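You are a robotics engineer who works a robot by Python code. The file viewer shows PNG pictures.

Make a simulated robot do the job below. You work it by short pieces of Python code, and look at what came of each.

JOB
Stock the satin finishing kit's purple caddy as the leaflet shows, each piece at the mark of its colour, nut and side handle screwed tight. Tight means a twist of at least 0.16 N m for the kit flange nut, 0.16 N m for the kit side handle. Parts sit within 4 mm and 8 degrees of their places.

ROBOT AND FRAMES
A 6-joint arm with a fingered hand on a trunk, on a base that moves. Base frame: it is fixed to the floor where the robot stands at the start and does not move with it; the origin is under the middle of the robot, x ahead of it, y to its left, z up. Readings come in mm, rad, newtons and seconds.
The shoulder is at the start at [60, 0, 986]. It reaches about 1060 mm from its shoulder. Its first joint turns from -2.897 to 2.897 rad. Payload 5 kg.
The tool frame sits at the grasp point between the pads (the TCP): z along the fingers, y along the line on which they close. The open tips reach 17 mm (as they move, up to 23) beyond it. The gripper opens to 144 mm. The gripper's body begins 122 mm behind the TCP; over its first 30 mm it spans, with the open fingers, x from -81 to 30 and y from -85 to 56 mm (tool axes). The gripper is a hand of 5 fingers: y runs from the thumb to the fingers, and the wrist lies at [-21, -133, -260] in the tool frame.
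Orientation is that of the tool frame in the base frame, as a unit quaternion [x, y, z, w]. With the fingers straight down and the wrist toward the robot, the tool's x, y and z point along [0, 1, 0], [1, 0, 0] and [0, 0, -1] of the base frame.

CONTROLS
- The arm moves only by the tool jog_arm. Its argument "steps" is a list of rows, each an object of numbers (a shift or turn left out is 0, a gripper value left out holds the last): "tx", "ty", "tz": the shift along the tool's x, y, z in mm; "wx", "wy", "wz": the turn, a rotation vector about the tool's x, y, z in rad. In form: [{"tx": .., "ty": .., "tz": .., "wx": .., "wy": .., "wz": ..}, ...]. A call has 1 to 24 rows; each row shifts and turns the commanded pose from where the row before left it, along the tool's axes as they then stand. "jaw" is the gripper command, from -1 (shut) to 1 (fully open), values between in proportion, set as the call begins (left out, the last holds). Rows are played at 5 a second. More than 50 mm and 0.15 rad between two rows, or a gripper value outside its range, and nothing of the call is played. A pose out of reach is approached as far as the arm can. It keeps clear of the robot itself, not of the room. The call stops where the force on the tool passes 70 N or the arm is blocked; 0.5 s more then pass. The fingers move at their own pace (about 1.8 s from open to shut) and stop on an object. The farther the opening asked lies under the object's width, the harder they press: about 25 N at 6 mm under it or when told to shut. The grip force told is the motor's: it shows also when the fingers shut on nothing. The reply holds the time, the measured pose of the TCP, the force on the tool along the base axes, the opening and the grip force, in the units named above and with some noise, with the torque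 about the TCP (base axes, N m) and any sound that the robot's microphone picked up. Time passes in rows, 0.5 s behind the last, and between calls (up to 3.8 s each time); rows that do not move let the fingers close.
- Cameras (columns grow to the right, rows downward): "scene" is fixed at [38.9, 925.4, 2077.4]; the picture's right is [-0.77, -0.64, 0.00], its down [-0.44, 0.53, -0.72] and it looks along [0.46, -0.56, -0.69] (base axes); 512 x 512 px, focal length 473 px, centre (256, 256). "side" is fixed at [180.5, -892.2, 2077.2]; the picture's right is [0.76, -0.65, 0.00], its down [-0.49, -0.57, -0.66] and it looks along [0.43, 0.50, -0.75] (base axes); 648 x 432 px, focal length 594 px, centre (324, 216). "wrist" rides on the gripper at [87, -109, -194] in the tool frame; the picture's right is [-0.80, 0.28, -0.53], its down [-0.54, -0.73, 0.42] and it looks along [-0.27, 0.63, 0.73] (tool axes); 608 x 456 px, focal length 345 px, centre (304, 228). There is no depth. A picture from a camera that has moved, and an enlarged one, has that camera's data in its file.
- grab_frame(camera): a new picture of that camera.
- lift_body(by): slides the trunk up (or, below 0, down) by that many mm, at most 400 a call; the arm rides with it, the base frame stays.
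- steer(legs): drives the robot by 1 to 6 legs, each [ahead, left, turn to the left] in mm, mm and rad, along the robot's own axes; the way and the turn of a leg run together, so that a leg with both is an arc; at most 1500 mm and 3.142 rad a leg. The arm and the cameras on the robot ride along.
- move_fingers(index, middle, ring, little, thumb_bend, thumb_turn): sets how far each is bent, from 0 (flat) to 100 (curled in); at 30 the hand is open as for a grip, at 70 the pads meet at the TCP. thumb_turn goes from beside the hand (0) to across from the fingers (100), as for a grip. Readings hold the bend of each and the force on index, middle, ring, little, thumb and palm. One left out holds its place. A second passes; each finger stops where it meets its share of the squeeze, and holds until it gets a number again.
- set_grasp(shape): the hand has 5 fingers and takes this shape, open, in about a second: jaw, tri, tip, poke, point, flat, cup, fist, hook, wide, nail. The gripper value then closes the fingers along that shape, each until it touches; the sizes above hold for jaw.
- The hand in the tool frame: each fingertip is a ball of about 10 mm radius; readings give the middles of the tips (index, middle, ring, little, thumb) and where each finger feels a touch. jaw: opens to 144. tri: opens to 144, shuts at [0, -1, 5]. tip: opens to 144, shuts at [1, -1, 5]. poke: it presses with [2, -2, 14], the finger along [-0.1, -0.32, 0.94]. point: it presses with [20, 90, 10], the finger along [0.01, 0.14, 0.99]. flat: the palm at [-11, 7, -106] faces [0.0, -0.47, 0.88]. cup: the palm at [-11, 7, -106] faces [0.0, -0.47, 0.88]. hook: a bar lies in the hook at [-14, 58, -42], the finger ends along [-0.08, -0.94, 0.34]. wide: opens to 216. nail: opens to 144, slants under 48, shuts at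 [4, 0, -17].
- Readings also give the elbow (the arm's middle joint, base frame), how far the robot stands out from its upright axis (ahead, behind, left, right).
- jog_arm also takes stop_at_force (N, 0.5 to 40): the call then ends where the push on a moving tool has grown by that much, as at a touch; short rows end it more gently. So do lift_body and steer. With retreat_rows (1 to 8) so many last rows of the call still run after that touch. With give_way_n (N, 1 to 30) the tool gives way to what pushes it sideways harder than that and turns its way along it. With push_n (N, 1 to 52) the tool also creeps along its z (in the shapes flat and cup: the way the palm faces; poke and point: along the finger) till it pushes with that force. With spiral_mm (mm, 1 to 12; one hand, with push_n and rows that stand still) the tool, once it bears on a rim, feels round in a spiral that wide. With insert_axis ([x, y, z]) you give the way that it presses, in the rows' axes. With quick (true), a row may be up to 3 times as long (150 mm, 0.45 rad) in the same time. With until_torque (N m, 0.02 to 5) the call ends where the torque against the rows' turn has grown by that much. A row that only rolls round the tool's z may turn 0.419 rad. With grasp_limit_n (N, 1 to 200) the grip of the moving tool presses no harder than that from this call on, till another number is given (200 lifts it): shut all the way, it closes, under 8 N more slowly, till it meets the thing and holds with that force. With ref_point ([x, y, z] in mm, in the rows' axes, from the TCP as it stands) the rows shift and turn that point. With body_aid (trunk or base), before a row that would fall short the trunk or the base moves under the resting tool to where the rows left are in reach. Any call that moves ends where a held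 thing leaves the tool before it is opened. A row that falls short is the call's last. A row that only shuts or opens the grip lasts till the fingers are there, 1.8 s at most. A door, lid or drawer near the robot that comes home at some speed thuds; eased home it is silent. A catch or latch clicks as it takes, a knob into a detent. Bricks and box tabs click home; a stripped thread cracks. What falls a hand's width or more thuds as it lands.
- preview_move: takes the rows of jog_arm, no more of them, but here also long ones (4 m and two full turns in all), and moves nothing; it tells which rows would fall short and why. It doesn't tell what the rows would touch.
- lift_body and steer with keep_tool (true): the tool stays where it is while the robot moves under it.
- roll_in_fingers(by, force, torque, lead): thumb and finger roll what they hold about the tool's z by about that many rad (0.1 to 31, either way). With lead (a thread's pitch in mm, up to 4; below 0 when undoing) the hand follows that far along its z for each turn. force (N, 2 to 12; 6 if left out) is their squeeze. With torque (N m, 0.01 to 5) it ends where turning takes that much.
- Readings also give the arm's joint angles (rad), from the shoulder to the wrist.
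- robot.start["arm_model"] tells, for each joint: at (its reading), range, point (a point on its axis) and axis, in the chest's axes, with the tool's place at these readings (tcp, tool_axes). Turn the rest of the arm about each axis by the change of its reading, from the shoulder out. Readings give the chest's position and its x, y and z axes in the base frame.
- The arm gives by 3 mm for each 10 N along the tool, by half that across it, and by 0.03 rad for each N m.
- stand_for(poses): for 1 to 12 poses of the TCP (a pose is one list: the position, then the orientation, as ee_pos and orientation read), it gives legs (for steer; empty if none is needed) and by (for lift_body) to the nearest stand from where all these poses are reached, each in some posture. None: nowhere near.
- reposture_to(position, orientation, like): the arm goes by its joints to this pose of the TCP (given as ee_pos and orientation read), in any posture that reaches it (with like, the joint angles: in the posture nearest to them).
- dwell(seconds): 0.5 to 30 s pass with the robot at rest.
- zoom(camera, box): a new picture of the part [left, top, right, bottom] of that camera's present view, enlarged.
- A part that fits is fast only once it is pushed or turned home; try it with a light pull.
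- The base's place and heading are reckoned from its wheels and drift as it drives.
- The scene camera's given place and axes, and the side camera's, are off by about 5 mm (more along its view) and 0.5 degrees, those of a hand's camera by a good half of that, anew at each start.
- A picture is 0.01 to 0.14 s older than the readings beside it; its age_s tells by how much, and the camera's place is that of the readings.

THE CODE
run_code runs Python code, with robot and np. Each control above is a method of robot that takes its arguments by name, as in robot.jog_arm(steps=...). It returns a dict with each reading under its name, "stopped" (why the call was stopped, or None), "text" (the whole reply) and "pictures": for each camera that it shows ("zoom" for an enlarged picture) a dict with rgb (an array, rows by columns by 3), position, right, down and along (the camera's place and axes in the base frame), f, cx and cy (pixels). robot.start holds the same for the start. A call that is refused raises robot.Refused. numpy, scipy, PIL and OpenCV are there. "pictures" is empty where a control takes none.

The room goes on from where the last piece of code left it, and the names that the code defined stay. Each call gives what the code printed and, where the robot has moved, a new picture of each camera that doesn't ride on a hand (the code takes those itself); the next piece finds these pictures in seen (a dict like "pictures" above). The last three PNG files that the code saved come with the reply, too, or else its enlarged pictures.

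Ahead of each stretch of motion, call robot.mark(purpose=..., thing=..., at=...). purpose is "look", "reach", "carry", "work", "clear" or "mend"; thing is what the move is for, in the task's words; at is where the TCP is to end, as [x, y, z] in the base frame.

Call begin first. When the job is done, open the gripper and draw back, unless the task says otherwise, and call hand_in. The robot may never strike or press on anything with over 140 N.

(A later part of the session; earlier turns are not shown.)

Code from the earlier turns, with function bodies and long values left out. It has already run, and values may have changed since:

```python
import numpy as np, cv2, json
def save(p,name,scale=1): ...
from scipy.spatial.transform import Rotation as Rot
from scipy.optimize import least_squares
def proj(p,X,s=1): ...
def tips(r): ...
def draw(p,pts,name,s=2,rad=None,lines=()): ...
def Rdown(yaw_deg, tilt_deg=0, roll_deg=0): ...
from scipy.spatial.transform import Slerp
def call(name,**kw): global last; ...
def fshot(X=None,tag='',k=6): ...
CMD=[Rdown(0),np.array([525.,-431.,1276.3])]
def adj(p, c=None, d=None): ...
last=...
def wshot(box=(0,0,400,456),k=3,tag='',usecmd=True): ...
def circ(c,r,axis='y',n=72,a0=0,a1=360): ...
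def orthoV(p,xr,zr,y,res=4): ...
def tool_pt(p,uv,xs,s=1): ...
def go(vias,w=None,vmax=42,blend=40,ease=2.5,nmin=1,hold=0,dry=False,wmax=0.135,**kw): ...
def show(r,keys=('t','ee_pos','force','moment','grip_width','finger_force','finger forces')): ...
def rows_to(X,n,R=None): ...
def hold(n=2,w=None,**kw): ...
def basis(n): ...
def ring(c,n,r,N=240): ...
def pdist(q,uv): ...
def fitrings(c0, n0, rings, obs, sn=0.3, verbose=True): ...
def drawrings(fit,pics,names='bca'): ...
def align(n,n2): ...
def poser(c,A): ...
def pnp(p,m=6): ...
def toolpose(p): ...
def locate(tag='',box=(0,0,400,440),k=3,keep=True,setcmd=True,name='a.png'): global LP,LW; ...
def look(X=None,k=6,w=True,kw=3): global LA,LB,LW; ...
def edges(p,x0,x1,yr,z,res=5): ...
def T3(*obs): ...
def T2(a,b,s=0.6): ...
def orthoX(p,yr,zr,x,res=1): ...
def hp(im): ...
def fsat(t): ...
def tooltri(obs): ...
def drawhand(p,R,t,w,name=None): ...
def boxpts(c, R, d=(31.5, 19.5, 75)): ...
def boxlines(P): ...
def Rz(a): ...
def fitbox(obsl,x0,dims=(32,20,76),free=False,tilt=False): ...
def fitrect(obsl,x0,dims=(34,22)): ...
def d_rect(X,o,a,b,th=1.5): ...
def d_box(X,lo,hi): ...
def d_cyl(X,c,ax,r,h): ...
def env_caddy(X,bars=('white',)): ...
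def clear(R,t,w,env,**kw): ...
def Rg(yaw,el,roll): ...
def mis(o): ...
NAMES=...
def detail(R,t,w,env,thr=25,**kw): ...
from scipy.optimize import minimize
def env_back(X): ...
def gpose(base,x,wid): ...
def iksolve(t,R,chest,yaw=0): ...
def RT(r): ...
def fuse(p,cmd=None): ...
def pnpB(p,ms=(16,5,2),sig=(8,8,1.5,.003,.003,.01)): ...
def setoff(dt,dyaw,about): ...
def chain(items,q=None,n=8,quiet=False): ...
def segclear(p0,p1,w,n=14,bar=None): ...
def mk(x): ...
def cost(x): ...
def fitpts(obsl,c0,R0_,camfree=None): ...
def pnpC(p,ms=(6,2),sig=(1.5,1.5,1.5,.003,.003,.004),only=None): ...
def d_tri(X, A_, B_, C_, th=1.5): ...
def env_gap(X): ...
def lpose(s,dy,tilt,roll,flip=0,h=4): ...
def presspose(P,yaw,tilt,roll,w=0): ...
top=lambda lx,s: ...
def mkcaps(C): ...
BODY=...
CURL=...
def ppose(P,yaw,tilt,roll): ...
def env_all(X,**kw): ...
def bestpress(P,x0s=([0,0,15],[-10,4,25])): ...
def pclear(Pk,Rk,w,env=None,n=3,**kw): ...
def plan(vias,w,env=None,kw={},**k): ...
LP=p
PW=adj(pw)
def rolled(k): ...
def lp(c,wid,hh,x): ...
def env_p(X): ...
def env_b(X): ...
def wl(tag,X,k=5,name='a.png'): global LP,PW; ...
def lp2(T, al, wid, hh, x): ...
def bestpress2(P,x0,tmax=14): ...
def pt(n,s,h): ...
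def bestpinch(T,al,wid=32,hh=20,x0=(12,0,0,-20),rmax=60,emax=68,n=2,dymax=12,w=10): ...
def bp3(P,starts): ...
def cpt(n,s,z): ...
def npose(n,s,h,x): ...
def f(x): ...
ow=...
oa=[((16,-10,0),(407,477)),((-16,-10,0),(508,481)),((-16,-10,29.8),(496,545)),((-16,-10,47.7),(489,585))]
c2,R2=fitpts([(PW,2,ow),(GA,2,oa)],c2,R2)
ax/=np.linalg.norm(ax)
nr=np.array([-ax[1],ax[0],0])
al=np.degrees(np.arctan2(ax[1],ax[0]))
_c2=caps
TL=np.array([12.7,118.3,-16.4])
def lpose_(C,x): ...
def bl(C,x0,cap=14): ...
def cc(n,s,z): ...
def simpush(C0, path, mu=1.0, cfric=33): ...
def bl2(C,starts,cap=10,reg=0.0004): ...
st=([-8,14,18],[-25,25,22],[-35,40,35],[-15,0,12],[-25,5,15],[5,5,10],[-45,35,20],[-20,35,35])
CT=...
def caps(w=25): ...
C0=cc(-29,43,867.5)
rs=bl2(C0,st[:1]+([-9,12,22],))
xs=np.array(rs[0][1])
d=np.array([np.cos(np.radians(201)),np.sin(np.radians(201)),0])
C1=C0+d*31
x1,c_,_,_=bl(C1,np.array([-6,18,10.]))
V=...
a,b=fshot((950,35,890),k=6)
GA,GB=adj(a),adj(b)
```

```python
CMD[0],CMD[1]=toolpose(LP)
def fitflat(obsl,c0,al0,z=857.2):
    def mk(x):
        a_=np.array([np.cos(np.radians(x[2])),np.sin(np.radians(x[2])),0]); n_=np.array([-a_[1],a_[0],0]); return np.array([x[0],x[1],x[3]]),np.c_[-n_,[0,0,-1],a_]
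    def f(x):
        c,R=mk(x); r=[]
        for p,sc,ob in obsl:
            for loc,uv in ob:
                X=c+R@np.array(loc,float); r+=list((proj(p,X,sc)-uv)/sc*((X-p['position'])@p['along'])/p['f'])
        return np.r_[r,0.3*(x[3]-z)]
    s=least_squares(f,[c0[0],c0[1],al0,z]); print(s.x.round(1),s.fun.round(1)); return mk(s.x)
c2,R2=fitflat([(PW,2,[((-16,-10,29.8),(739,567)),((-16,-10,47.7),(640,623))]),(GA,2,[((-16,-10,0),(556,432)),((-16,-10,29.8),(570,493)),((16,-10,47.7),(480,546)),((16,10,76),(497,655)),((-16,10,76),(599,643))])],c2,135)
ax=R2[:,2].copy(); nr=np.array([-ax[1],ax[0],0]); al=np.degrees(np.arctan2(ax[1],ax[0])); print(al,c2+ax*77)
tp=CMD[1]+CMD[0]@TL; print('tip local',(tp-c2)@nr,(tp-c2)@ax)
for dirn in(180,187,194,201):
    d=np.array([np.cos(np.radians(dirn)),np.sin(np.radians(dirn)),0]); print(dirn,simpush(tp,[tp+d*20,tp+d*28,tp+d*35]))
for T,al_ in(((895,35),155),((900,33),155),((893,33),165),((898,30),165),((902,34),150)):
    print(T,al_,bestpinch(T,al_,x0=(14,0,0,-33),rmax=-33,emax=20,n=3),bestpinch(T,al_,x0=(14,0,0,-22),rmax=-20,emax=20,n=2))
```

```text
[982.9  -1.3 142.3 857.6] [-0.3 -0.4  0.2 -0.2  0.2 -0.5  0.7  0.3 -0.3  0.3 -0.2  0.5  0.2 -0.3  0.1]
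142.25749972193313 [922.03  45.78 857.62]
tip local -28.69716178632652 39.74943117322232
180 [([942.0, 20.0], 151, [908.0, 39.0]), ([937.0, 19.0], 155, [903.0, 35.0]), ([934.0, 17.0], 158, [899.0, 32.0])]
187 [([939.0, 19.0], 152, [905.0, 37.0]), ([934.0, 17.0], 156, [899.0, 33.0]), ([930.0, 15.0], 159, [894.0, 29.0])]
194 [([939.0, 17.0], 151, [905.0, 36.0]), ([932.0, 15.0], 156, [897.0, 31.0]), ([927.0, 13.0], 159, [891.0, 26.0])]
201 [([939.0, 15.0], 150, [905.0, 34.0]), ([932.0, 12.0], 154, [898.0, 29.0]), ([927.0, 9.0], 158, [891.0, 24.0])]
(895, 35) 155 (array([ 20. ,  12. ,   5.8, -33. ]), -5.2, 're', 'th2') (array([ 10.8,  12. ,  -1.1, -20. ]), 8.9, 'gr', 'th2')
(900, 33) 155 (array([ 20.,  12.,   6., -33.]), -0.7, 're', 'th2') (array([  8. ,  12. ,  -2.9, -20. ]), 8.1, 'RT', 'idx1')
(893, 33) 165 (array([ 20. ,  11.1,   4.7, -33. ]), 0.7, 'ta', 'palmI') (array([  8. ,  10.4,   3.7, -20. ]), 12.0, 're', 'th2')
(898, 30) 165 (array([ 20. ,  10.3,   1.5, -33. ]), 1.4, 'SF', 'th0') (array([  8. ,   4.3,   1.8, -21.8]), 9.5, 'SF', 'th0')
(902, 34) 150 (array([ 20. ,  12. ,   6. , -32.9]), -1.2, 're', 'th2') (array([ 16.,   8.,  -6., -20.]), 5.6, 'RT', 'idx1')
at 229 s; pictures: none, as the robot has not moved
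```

```python
d=np.array([np.cos(np.radians(187)),np.sin(np.radians(187)),0]); C2=tp+d*29; C2[2]=864.5; x2,c_,k_,n_=bl(C2,np.array([0,28,8.])); print(x2,c_,k_,n_)
V=[lpose_(C2,x2)]
if plan(V,'long',env_p,vmax=6,wmax=0.05)>5:
    go(V,vmax=6,wmax=0.05)
    V=[lpose_(C2+[3,4,30],x2),(np.array([858,38,1010.]),Rdown(50,5,-12))]
    if plan(V,'long',env_p,vmax=35,blend=15)>5:
        chain(V); go(V,vmax=35,blend=15)
        print('open tip clearance',clear(CMD[0],CMD[1],144,env_p))
        r=call('set_grasp',shape='tip')
R,t=wl('B17',(930,15,870),4)
a,b=fshot((930,15,880),k=6); GA,GB=adj(a),adj(b); save(a,'b.png',2); save(b,'c.png',2)
```

```text
[ 0.57 30.82  7.41] 14.0 re m1
clear [14, 14, 15, 15, 15, 14, 14, 14, 14] min 14.0 re m1
t 231.2 | ee_pos [826.6, 33.7, 909.7] | force [0.8, 0.7, 0.4] | moment [-0.01, -0.03, 0.04] | grip_width 62.6 | finger_force 0.6 | finger forces [0.3, 0.0, 0.0, 0.1, 0.1, 0.0] | yaw 0.3 tilt 31.4
    meas-cmd [-3.99 -0.34 -0.04] [-0.14 -0.19 -0.14]
clear [14, 21, 22, 10, 2, 6, 15, 25, 36, 48, 57, 61] min 1.4 RT idx0
marks {'rt00': 0.1, 'rt01': 0.0, 'ttag2': 0.0, 'g7': 0.1} d [ 1.98 -0.63 -0.82] [-0.01 -0.11 -0.02]
true-cmd [-0.28  0.05 -0.21] [-0.11 -0.27 -0.15]
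at 231 s; pictures: scene, side, a.png, b.png, c.png
```

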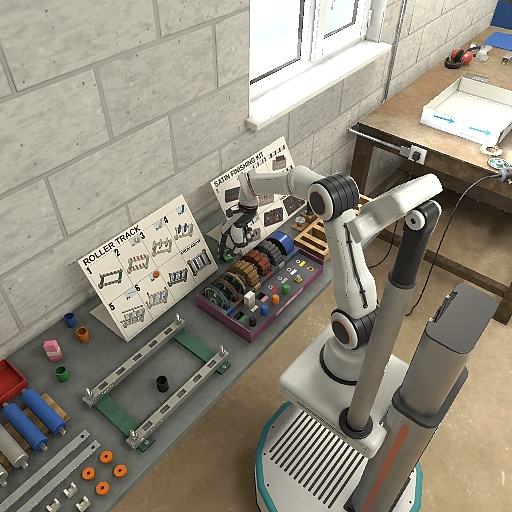

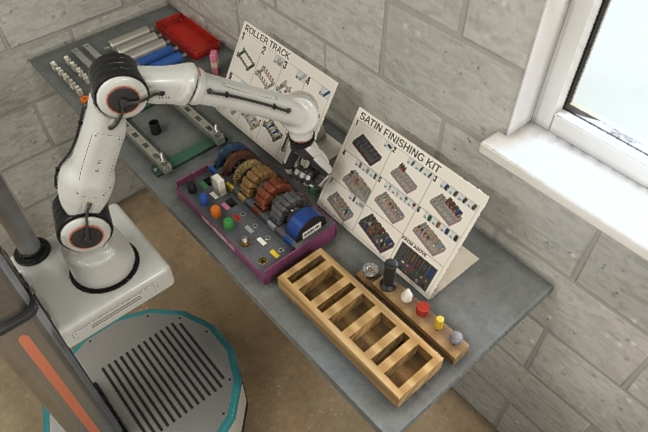

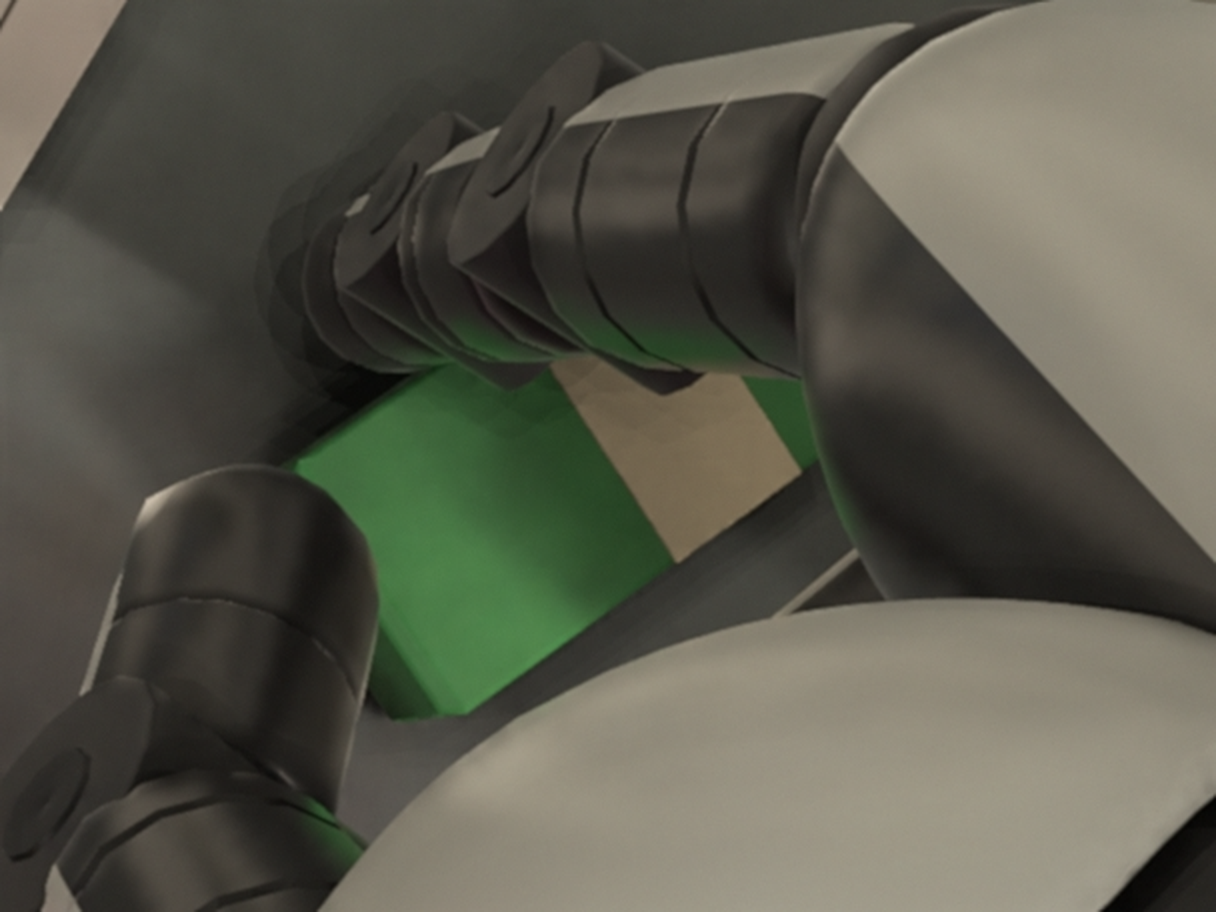

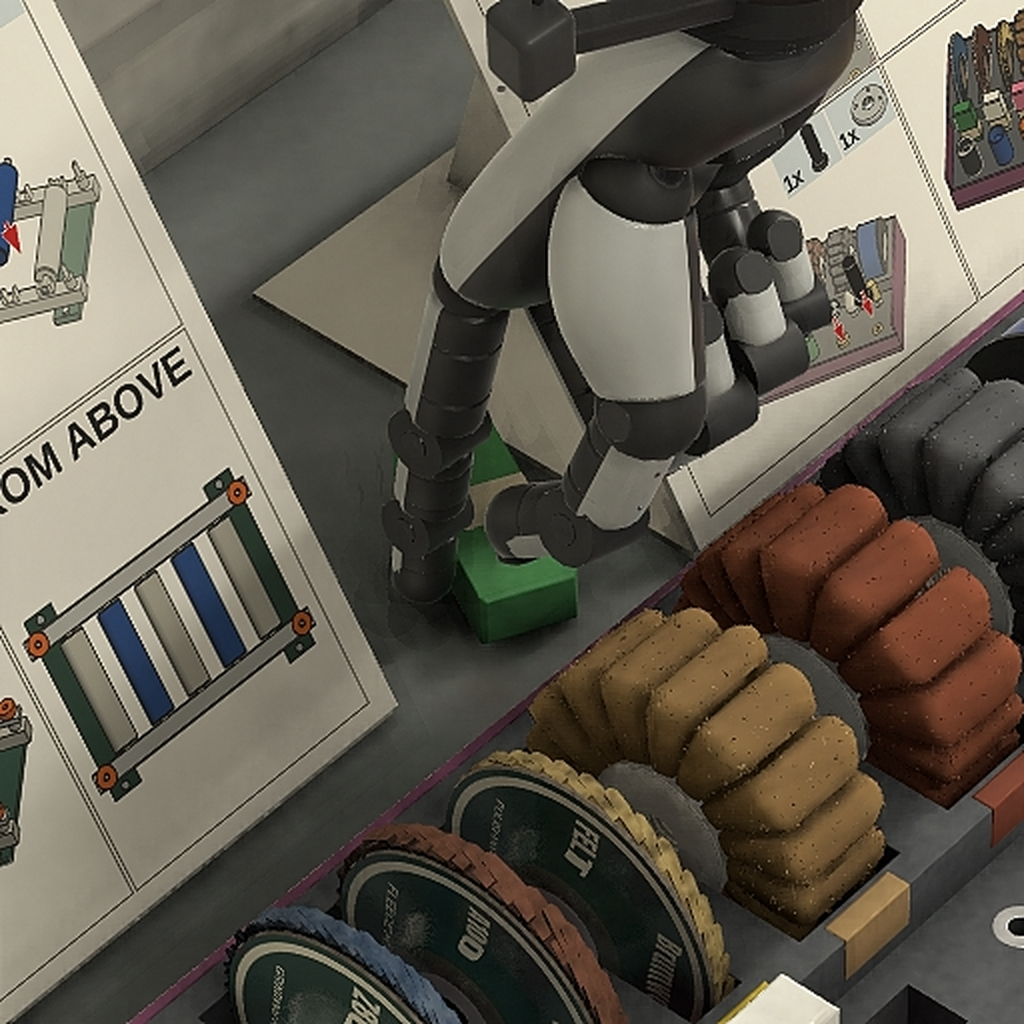

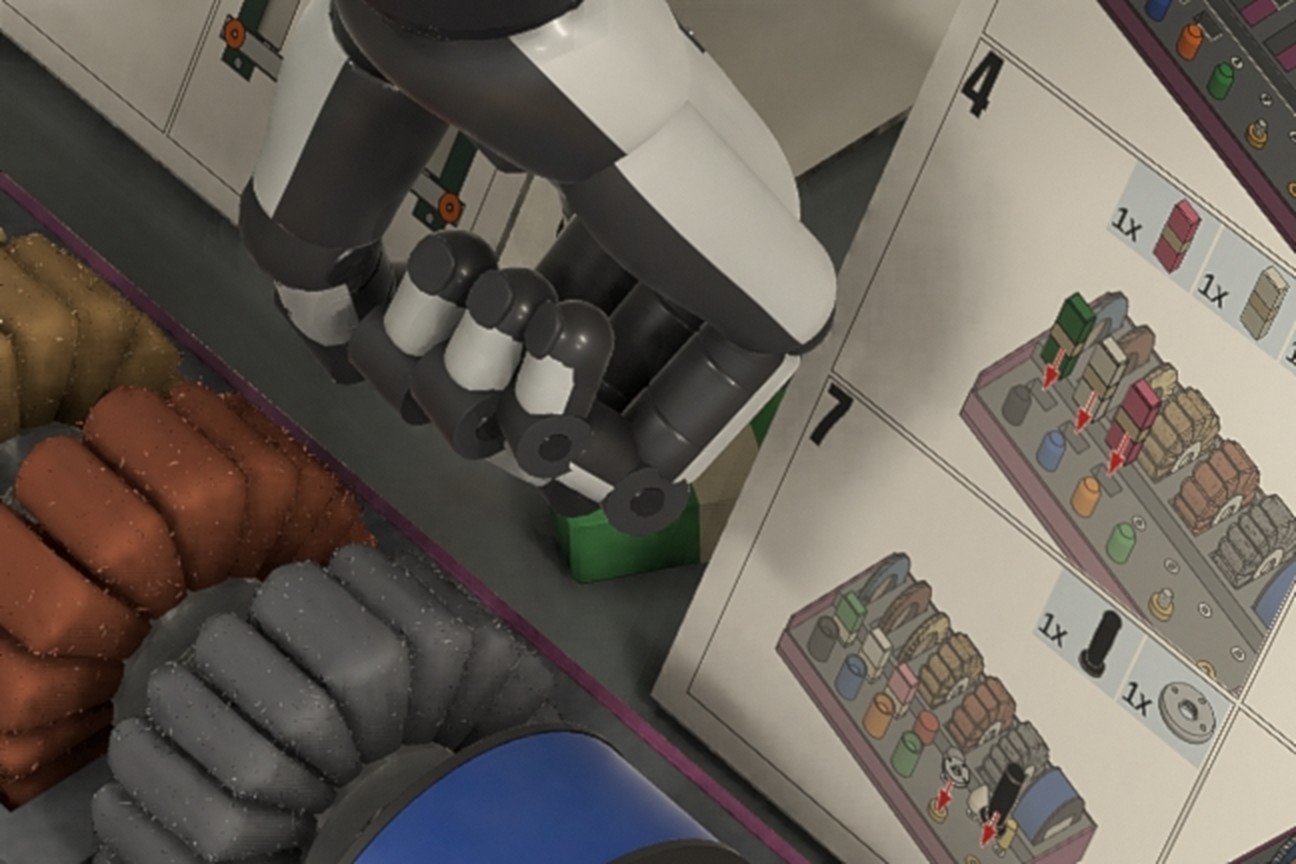

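```python
CMD[0],CMD[1]=toolpose(LP)
c2,R2=fitflat([(PW,2,[((-16,-10,29.8),(803,473)),((-16,-10,47.7),(679,564)),((-16,-10,76),(466,714)),((16,-10,76),(300,457))]),(GA,2,[((16,10,76),(482,642)),((-16,10,76),(578,617)),((16,-10,76),(482,597))]),(GB,2,[((-16,10,76),(578,584)),((-16,10,47.7),(701,563))])],c2,155)
ax=R2[:,2].copy(); nr=np.array([-ax[1],ax[0],0]); al=np.degrees(np.arctan2(ax[1],ax[0])); T=c2+ax*76; print(al,T)
for rmax in(-15,-20,-25,-30,-35):
    print(rmax,bestpinch(T,al,x0=(12,6,0,rmax-1),rmax=rmax,emax=16,n=3,dymax=10),bestpinch(T,al,x0=(12,0,0,rmax-1),rmax=rmax,emax=16,n=2,dymax=3))
```

```text
[974.1  -4.9 153.5 857.2] [-0.4  0.3 -0.5  0.2  0.5 -0.   0.2  0.3 -0.2  0.4  0.2 -0.7 -0.9 -0.1  0.8  0.1 -0.8  0.  -0. ]
153.48068284398983 [906.14  29.01 857.19]
-15 (array([  8.3,   3.2,  -6. , -17.1]), 6.9, 'RT', 'idx1') (array([ 11.3,  -1.2,  -6. , -15. ]), 6.7, 'RT', 'idx1')
-20 (array([  9.4,   4. ,  -5.2, -20. ]), 6.6, 'RT', 'idx1') (array([ 10.4,   2.9,  -5.6, -20. ]), 6.5, 'RT', 'idx1')
-25 (array([  9.5,   9.4,  -1.7, -25. ]), 6.0, 'SF', 'th0') (array([ 15.3,   3. ,  -3.6, -25. ]), 4.9, 'SF', 'th0')
-30 (array([ 15.7,  10. ,   2.8, -30. ]), 4.2, 'SF', 'th0') (array([ 15.8,   3. ,   3. , -30. ]), 1.4, 'RT', 'idx1')
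-35 (array([ 16.,  10.,   6., -35.]), -3.5, 're', 'th2') (array([ 16. ,   3. ,   6. , -34.9]), -4.9, 're', 'th2')
at 231 s; pictures: none, as the robot has not moved
```

```python
def env_pb(X):
    d=env_p(X); L=(X-c2)@R2; d['bar']=d_box(L,(-16,-10,0),(16,10,78)); return d
xg,c_,k_,n_=bestpinch(T,al,x0=(11,4,-3,-24),rmax=-23,emax=12,n=3,dymax=6,w=10); print(xg,c_,k_,n_)
tg,Rg_=lp2(T,al,32,20,xg)
def pre(x): return (tg+[x[0],x[1],26],Rg_),(tg+[x[2],x[3],75],Rdown(al-90+xg[1]+x[4],xg[2]+x[5],xg[3]+x[6]))
up=(np.array([852,36,1005.]),Rdown(25,8,-6))
def cl2(p0,p1,w,n=7):
    sl=Slerp([0,1],Rot.from_matrix([p0[1],p1[1]])); return np.array([clear(sl(s).as_matrix(),p0[0]+(p1[0]-p0[0])*s,w,env_p)[0] for s in np.linspace(0,1,n)])
def f(x):
    a_,b_=pre(x); c=np.r_[cl2((tg,Rg_),a_,43,4),cl2(a_,b_,43,5)]; return np.log(np.exp(-c/2).sum())*2+0.01*(x[:2]**2).sum()+0.001*(x[2:]**2).sum()
s=minimize(f,np.array([-4,0,-15,2,-5,0,3.]),method='Nelder-Mead',options=dict(maxfev=500)); print(s.x.round(1)); PA,PB=pre(s.x); print(cl2((tg,Rg_),PA,43).round(1),cl2(PA,PB,43).round(1))
V=[(CMD[1]+[2,3,30],None),up]
if plan(V,'long',env_p,vmax=35,blend=15)>6 and clear(up[1],up[0],144,env_p)[0]>8:
    go(V,vmax=35,blend=15)
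    r=call('set_grasp',shape='tip')
    print('wide',plan([(up[0]*0.5+PB[0]*0.5+[0,0,15],Rdown(45,4,-14))],110,env_p))
R,t=wl('B18',(935,12,860),4)
a,b=fshot((930,15,880),k=6); GA,GB=adj(a),adj(b); Pq=boxpts(c2,R2,(32,20,76)); draw(PW,[],'a.png',2,lines=boxlines(Pq)); draw(GA,[],'b.png',2,lines=boxlines(Pq)); draw(GB,[],'c.png',2,lines=boxlines(Pq))
```

```text
[ 10.3   5.9  -3.4 -23. ] 6.2 RT idx1
[-3.3  0.  -0.9  2.4 -0.8  0.  -0. ]
[ 5.7  6.5  7.5  8.5  9.2 10.  11.2] [11.2 12.5 14.3 16.4 18.9 21.6 24.5]
clear [14, 20, 25, 15, 9, 10, 19, 26, 30] min 8.2 RT idx0
t 233.1 | ee_pos [851.5, 40.8, 1006.0] | force [-0.9, -0.3, 0.0] | moment [0.0, 0.01, -0.01] | grip_width 62.5 | finger_force 0.0 | finger forces [0.0, 0.1, 0.1, 0.0, 0.0, 0.1] | yaw 24.7 tilt 10.0
    meas-cmd [-1.47  1.31  1.  ] [ 0.13  0.24 -0.31]
t 234.0 | ee_pos [851.5, 40.6, 1005.7] | force [-0.9, 0.7, 0.0] | moment [-0.02, 0.02, 0.02] | grip_width 131.4 | finger_force 0.0 | finger forces [0.0, 0.0, 0.1, 0.0, 0.0, 0.0] | yaw 24.6 tilt 10.0
clear [35, 33, 31, 30, 30, 31] min 29.8 re th0
wide 29.834728224053123
marks {'rt00': 0.1, 'rt01': 0.0, 'rt02': 0.1, 'rt10': 0.0, 'rt11': 0.0, 'rt12': 0.1, 'rt20': 0.0, 'rt21': 0.0, 'rt31': 0.1, 'ttag3': 0.2, 'g0': 0.1, 'g1': 0.1, 'g2': 0.2, 'g3': 0.1, 'g4': 0.3, 'g5': 0.0, 'g6': 0.5, 'g7': 0.4, 'g8': 0.2} d [ 0.06 -0.35  0.04] [-0.04 -0.13  0.06]
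true-cmd [-0.39  0.84  1.28] [ 0.1   0.15 -0.26]
at 238 s; pictures: scene, side, a.png, b.png, c.png
```

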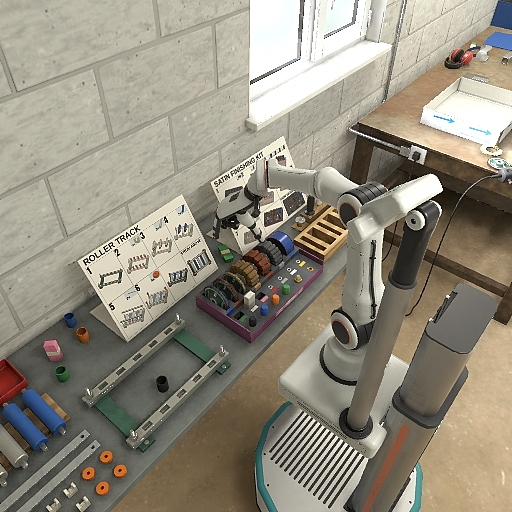

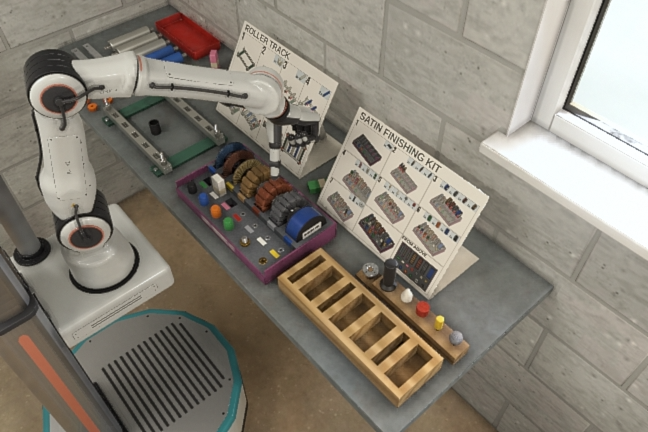

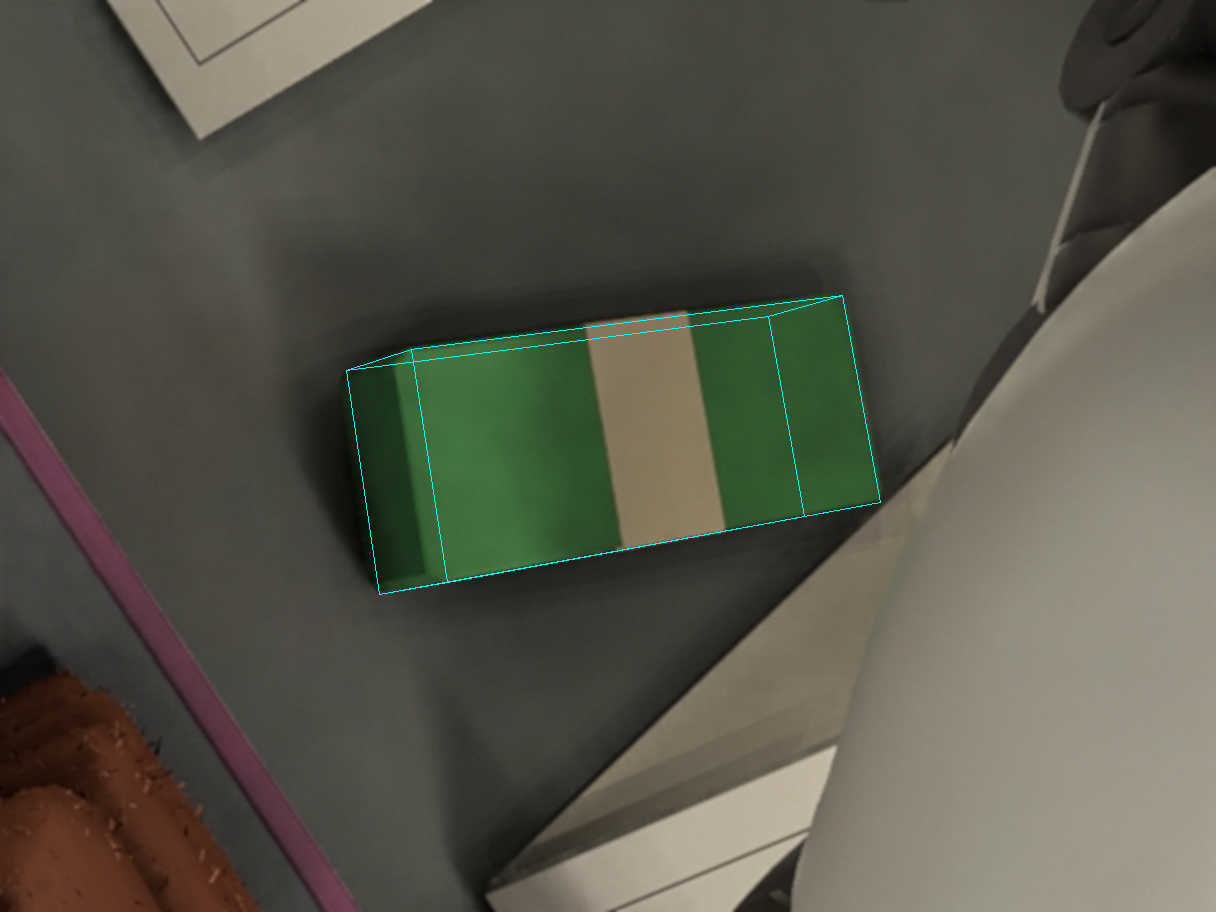

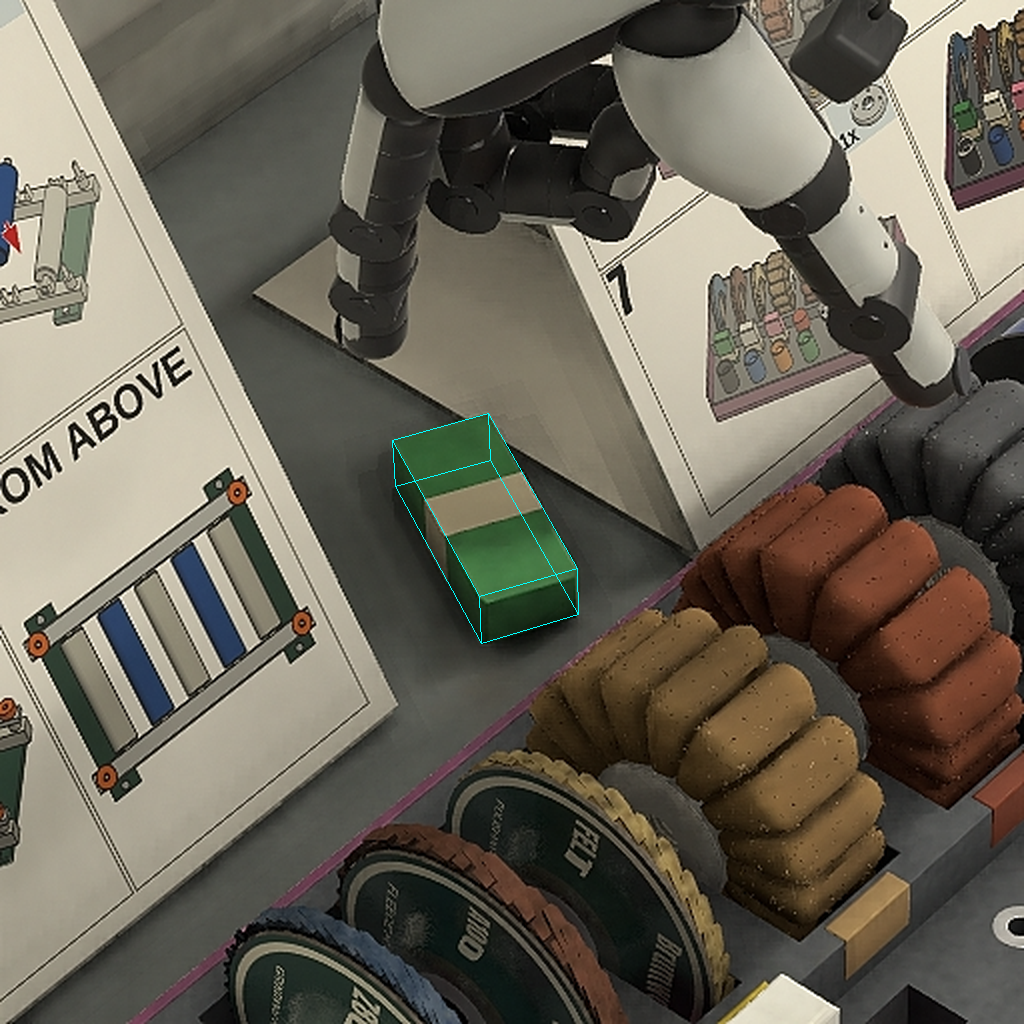

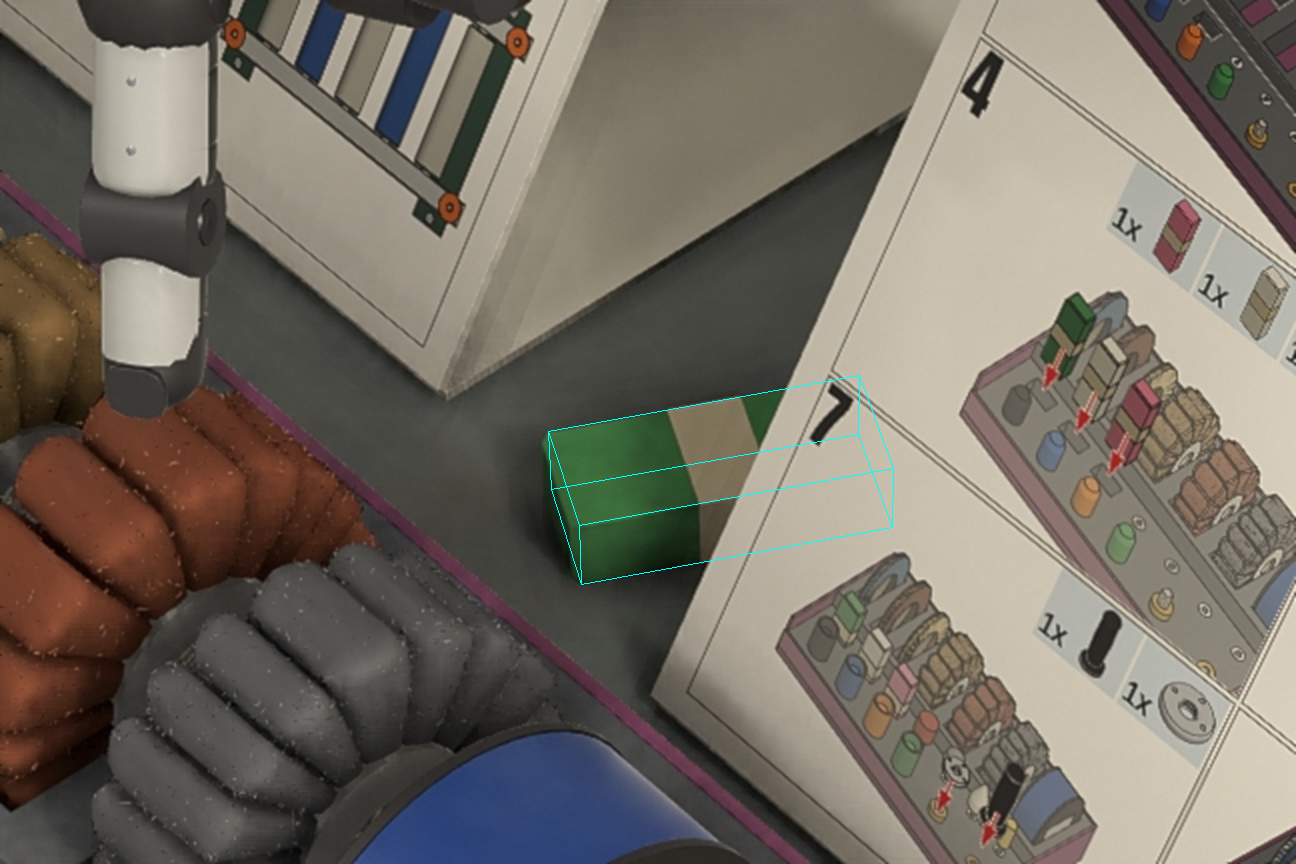

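```python
CMD[0],CMD[1]=toolpose(LP)
tg=tg+[0,0,1.0]
V=[PB,PA]
if plan(V,50,env_pb,vmax=26,blend=20,ease=3)>4:
    go(V,w=43,vmax=26,blend=20,ease=3)
    R,t=wl('B19',(925,20,860),4); CMD[0],CMD[1]=R,t; print('w',last['grip_width'],last['fingertips'])
    V=[(tg+[-1.5,0,12],Rg_),(tg,Rg_)]
    if plan(V,43,env_p,vmax=5,blend=4)>4:
        r=go(V,vmax=5,blend=4,stop_at_force=3)
R,t=wl('B20',(925,20,860),4); print((tips(last)[[0,4]]-RT(last)[1]+t-c2)@R2, last['finger forces'])
a,b=fshot((920,20,880),k=6); GA,GB=adj(a),adj(b); draw(PW,[],'a.png',2,lines=boxlines(Pq)); save(a,'b.png',2); save(b,'c.png',2)
```

```text
clear [39, 37, 34, 31, 31, 34, 39, 38, 22, 13, 9, 8] min 8.2 SF th0
t 242.2 | ee_pos [909.9, 27.9, 888.7] | force [-0.2, 0.2, -0.8] | moment [0.0, 0.04, 0.02] | grip_width 39.0 | finger_force 0.1 | finger forces [0.0, 0.1, 0.1, 0.1, 0.2, 0.0] | yaw 69.7 tilt 23.1
    meas-cmd [-1.36 -0.44 -1.51] [-0.04  0.17  0.33]
marks {'rt01': 0.1, 'rt02': 0.0, 'rt03': 0.1, 'rt13': 0.1} d [-0.48 -0.92 -0.45] [ 0.05  0.   -0.05]
true-cmd [-0.58 -1.3  -1.  ] [-0.04  0.14  0.31]
w 39.0 [[0.5, 30.8, 6.1], [-12.2, -4.9, -67.3], [-34.2, -10.4, -78.7], [-51.9, -12.0, -88.0], [-0.1, -33.0, 4.6]]
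clear [10, 10, 9, 9, 8, 7, 6, 6] min 5.9 RT idx1
t 244.0 | ee_pos [913.4, 29.8, 870.7] | force [-0.2, 0.3, 0.4] | moment [-0.04, 0.01, -0.01] | grip_width 41.0 | finger_force 0.0 | finger forces [0.0, 0.1, 0.0, 0.0, 0.7, 0.0] | yaw 69.1 tilt 23.3
    touch: [-, -, -, -, [5.5, -37.0, 17.9]] / stopped in row 7: the force on the tool changed by as much as was asked; the commanded pose now lies on the row's line, as far along as the tool got
    cmd [912.94  24.8  870.63]
marks {'rt01': 0.1, 'rt02': 0.1, 'rt03': 0.0} d [-0.78 -0.14 -0.66] [0.04 0.05 0.04]
true-cmd [-0.82  1.69 -0.51] [ 0.26 -0.14 -0.18]
[[ 31.57  -9.13  70.62]
 [-32.09  -6.87  65.1 ]] [0.0, 0.1, 0.0, 0.0, 0.7, 0.0]
at 244 s; pictures: scene, side, a.png, b.png, c.png
```

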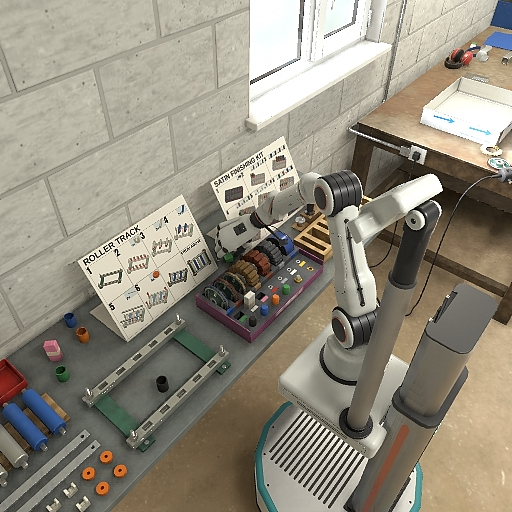

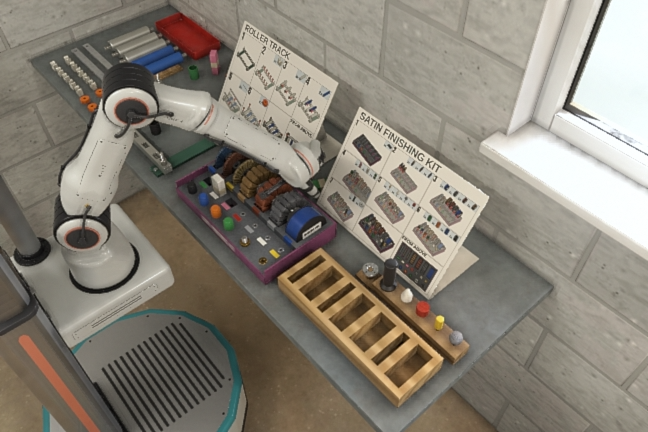

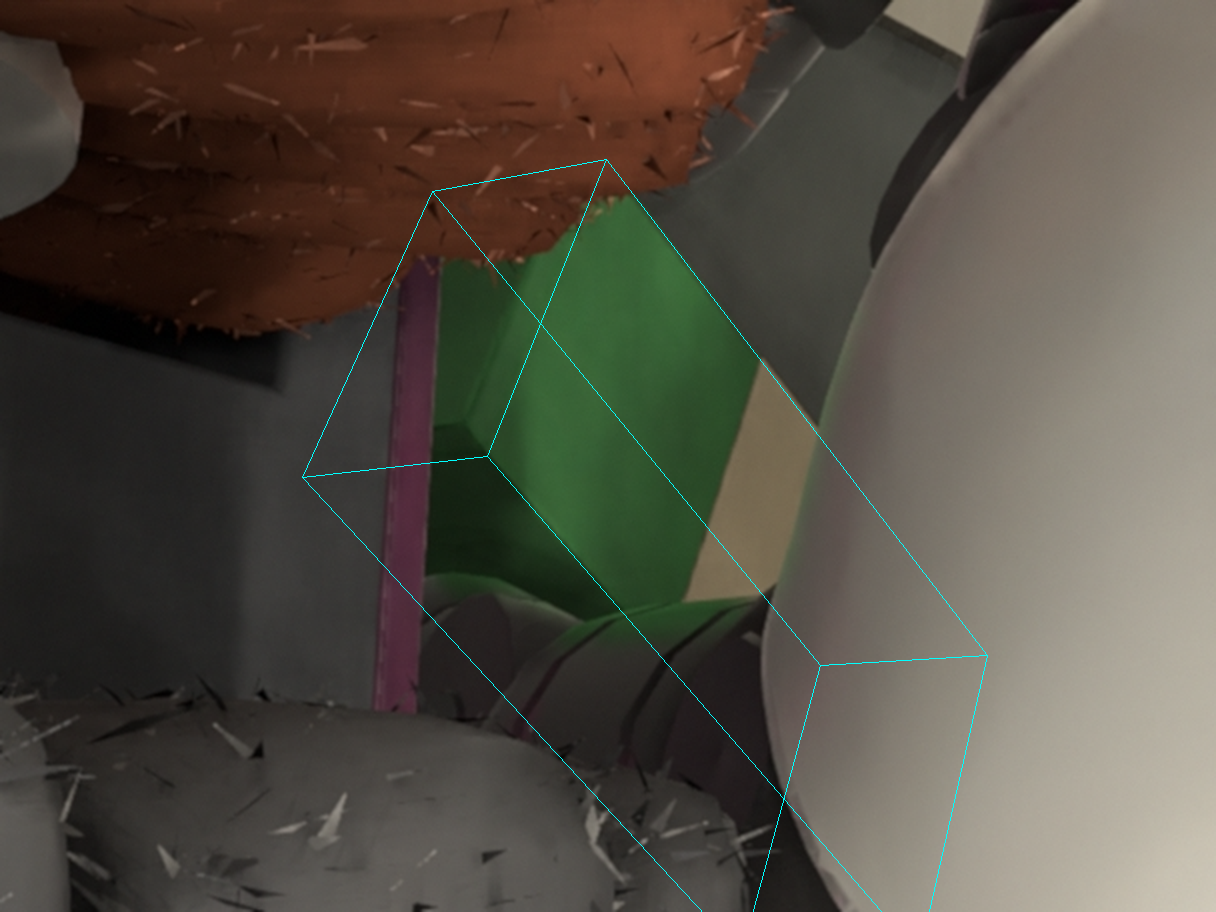

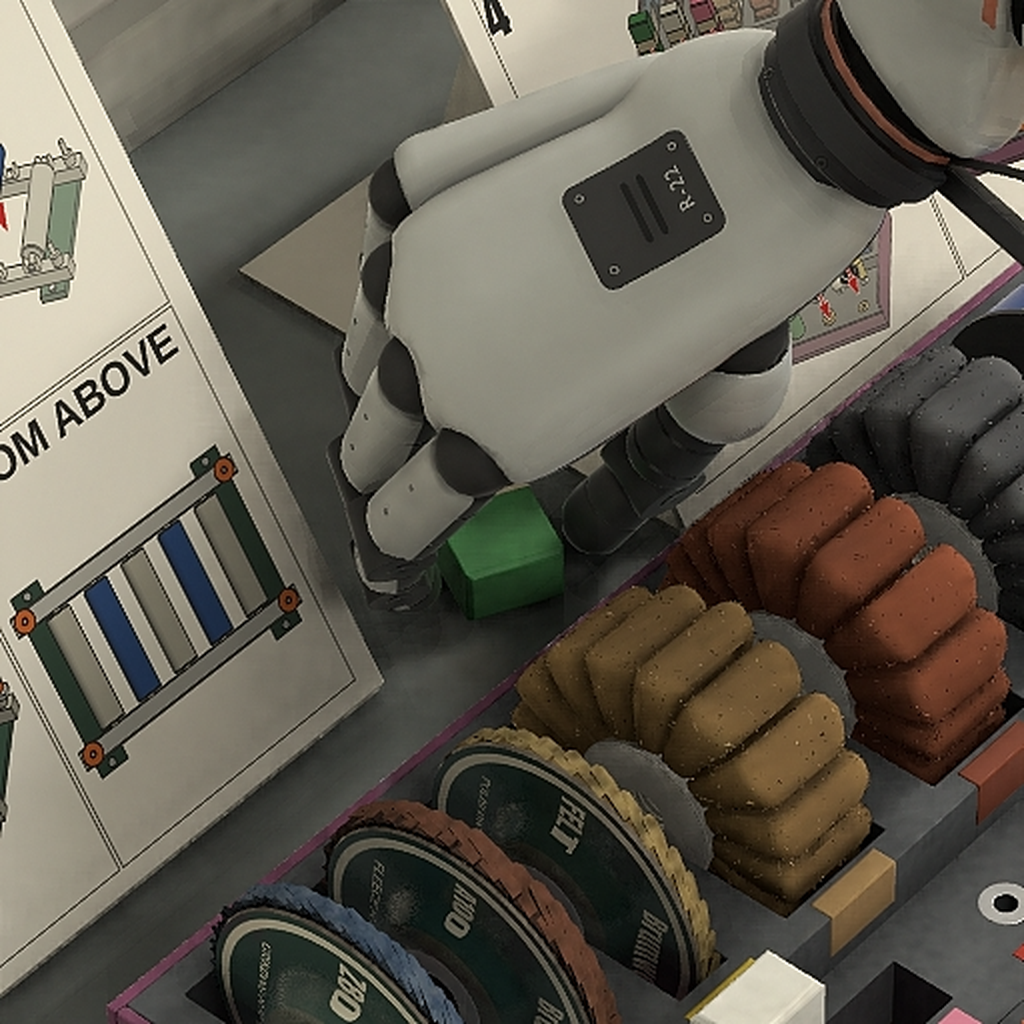

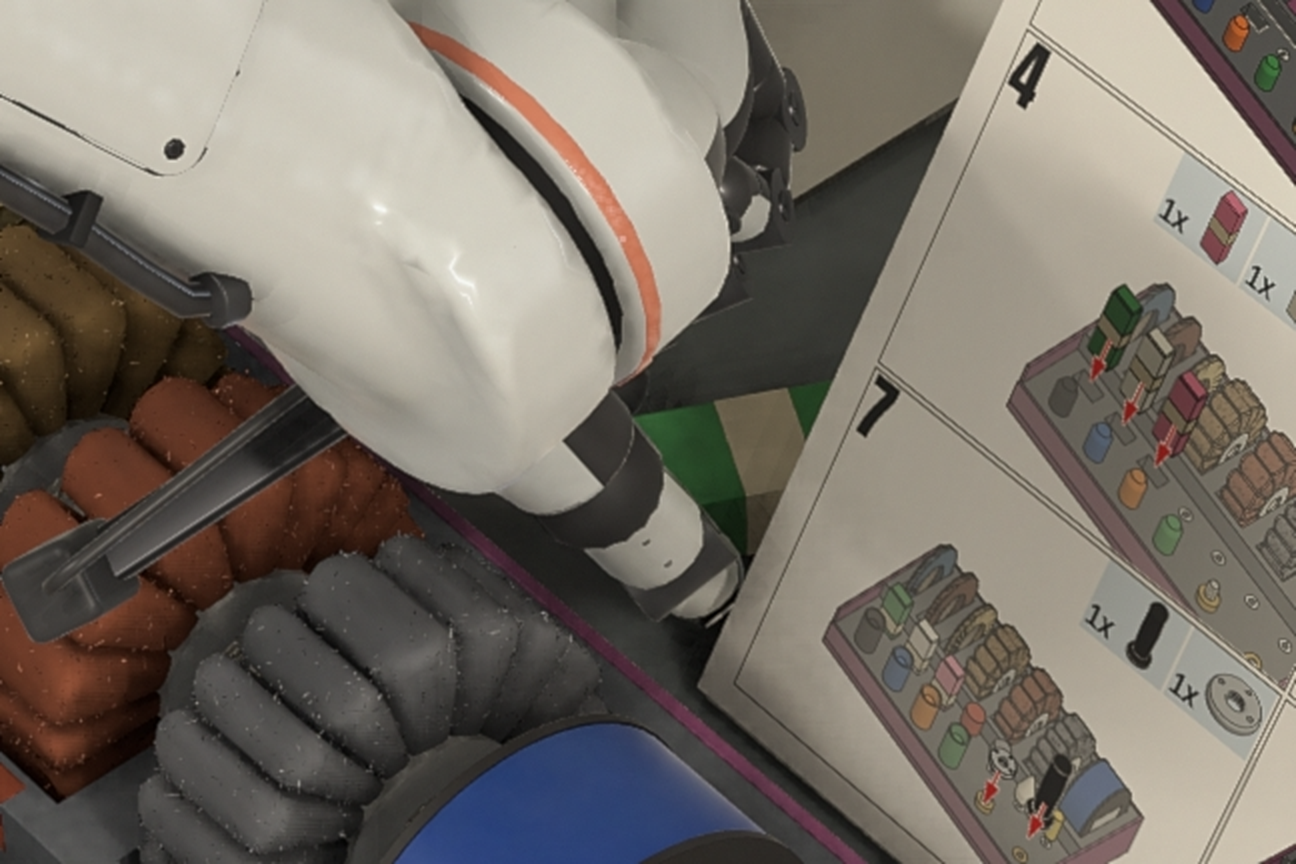

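```python
CMD[0],CMD[1]=toolpose(LP)
th=CMD[1]+CMD[0]@np.array([0,-33,4.5])
A=Rz(-3.5)@Rot.from_rotvec(np.radians(2.2)*np.r_[ax[0],ax[1],0]).as_matrix()
V=[(th+A@(CMD[1]-th)+[0,0,0.4],A@CMD[0])]
print('index ->',R2.T@(V[0][0]+V[0][1]@np.array([0,31,5.5])-c2))
if plan(V,41,env_p)>3.5:
    go(V,vmax=4,wmax=0.05)
    r=hold(2,w=0,grasp_limit_n=1.3); print(r['fingertips'],r.get('touch'))
    if r['grip_width']>25:
        V=[(CMD[1]+[-4,1,28],None)]; plan(V,30,env_p)
        r=go(V,vmax=6); print(r.get('touch'))
R,t=wl('B21',(925,20,875),4)
a,b=fshot((920,20,880),k=6); GA,GB=adj(a),adj(b); draw(PW,[],'a.png',2,lines=boxlines(Pq)); draw(GA,[],'b.png',2,lines=boxlines(Pq)); draw(GB,[],'c.png',2,lines=boxlines(Pq))
```

```text
index -> [32.06 -7.83 66.59]
clear [7, 5] min 4.9 RT idx1
t 244.7 | ee_pos [915.4, 30.0, 869.6] | force [0.5, -0.1, 0.1] | moment [-0.01, -0.04, 0.0] | grip_width 41.0 | finger_force 0.1 | finger forces [0.0, 0.0, 0.1, 0.0, 0.1, 0.0] | yaw 65.7 tilt 22.8
    meas-cmd [0.3  0.45 0.33] [-0.1   0.15  0.04]
t 245.8 | ee_pos [915.4, 30.0, 869.7] | force [0.6, -0.2, -0.3] | moment [0.0, -0.03, 0.04] | grip_width 27.9 | finger_force 1.2 | finger forces [1.5, 0.1, 0.0, 0.1, 1.7, 0.1] | yaw 65.9 tilt 22.8
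    mean force: [-0.08, 0.15, 0.2] / touch: [[0.8, 15.9, 7.2], -, -, -, [0.1, -17.4, 5.2]]
[[-0.3, 22.8, 6.1], [-12.3, -5.3, -69.3], [-35.5, -9.9, -80.1], [-50.7, -12.1, -89.7], [0.1, -26.6, 3.6]] [[0.8, 15.9, 7.2], None, None, None, [0.1, -17.4, 5.2]]
clear [8, 20] min 8.0 re th2
t 247.5 | ee_pos [910.2, 31.1, 898.2] | force [-0.1, -0.1, -0.3] | moment [0.03, 0.0, -0.04] | grip_width 27.9 | finger_force 1.1 | finger forces [1.6, 0.0, 0.0, 0.0, 1.6, 0.0] | yaw 65.9 tilt 23.0
    touch: [[1.0, 15.3, 5.4], -, -, -, [0.5, -17.2, 5.3]]
    meas-cmd [-0.9   0.56  0.93] [ 0.05 -0.11  0.2 ]
[[1.0, 15.3, 5.4], None, None, None, [0.5, -17.2, 5.3]]
marks {'rt00': 0.0, 'rt01': 0.1, 'rt02': 0.1, 'rt03': 0.0, 'rt11': 0.0, 'rt12': 0.1} d [-0.98 -0.09 -0.46] [ 0.    0.04 -0.03]
true-cmd [-0.96  0.5   0.78] [-0.03 -0.12  0.22]
at 247 s; pictures: scene, side, a.png, b.png, c.png
```

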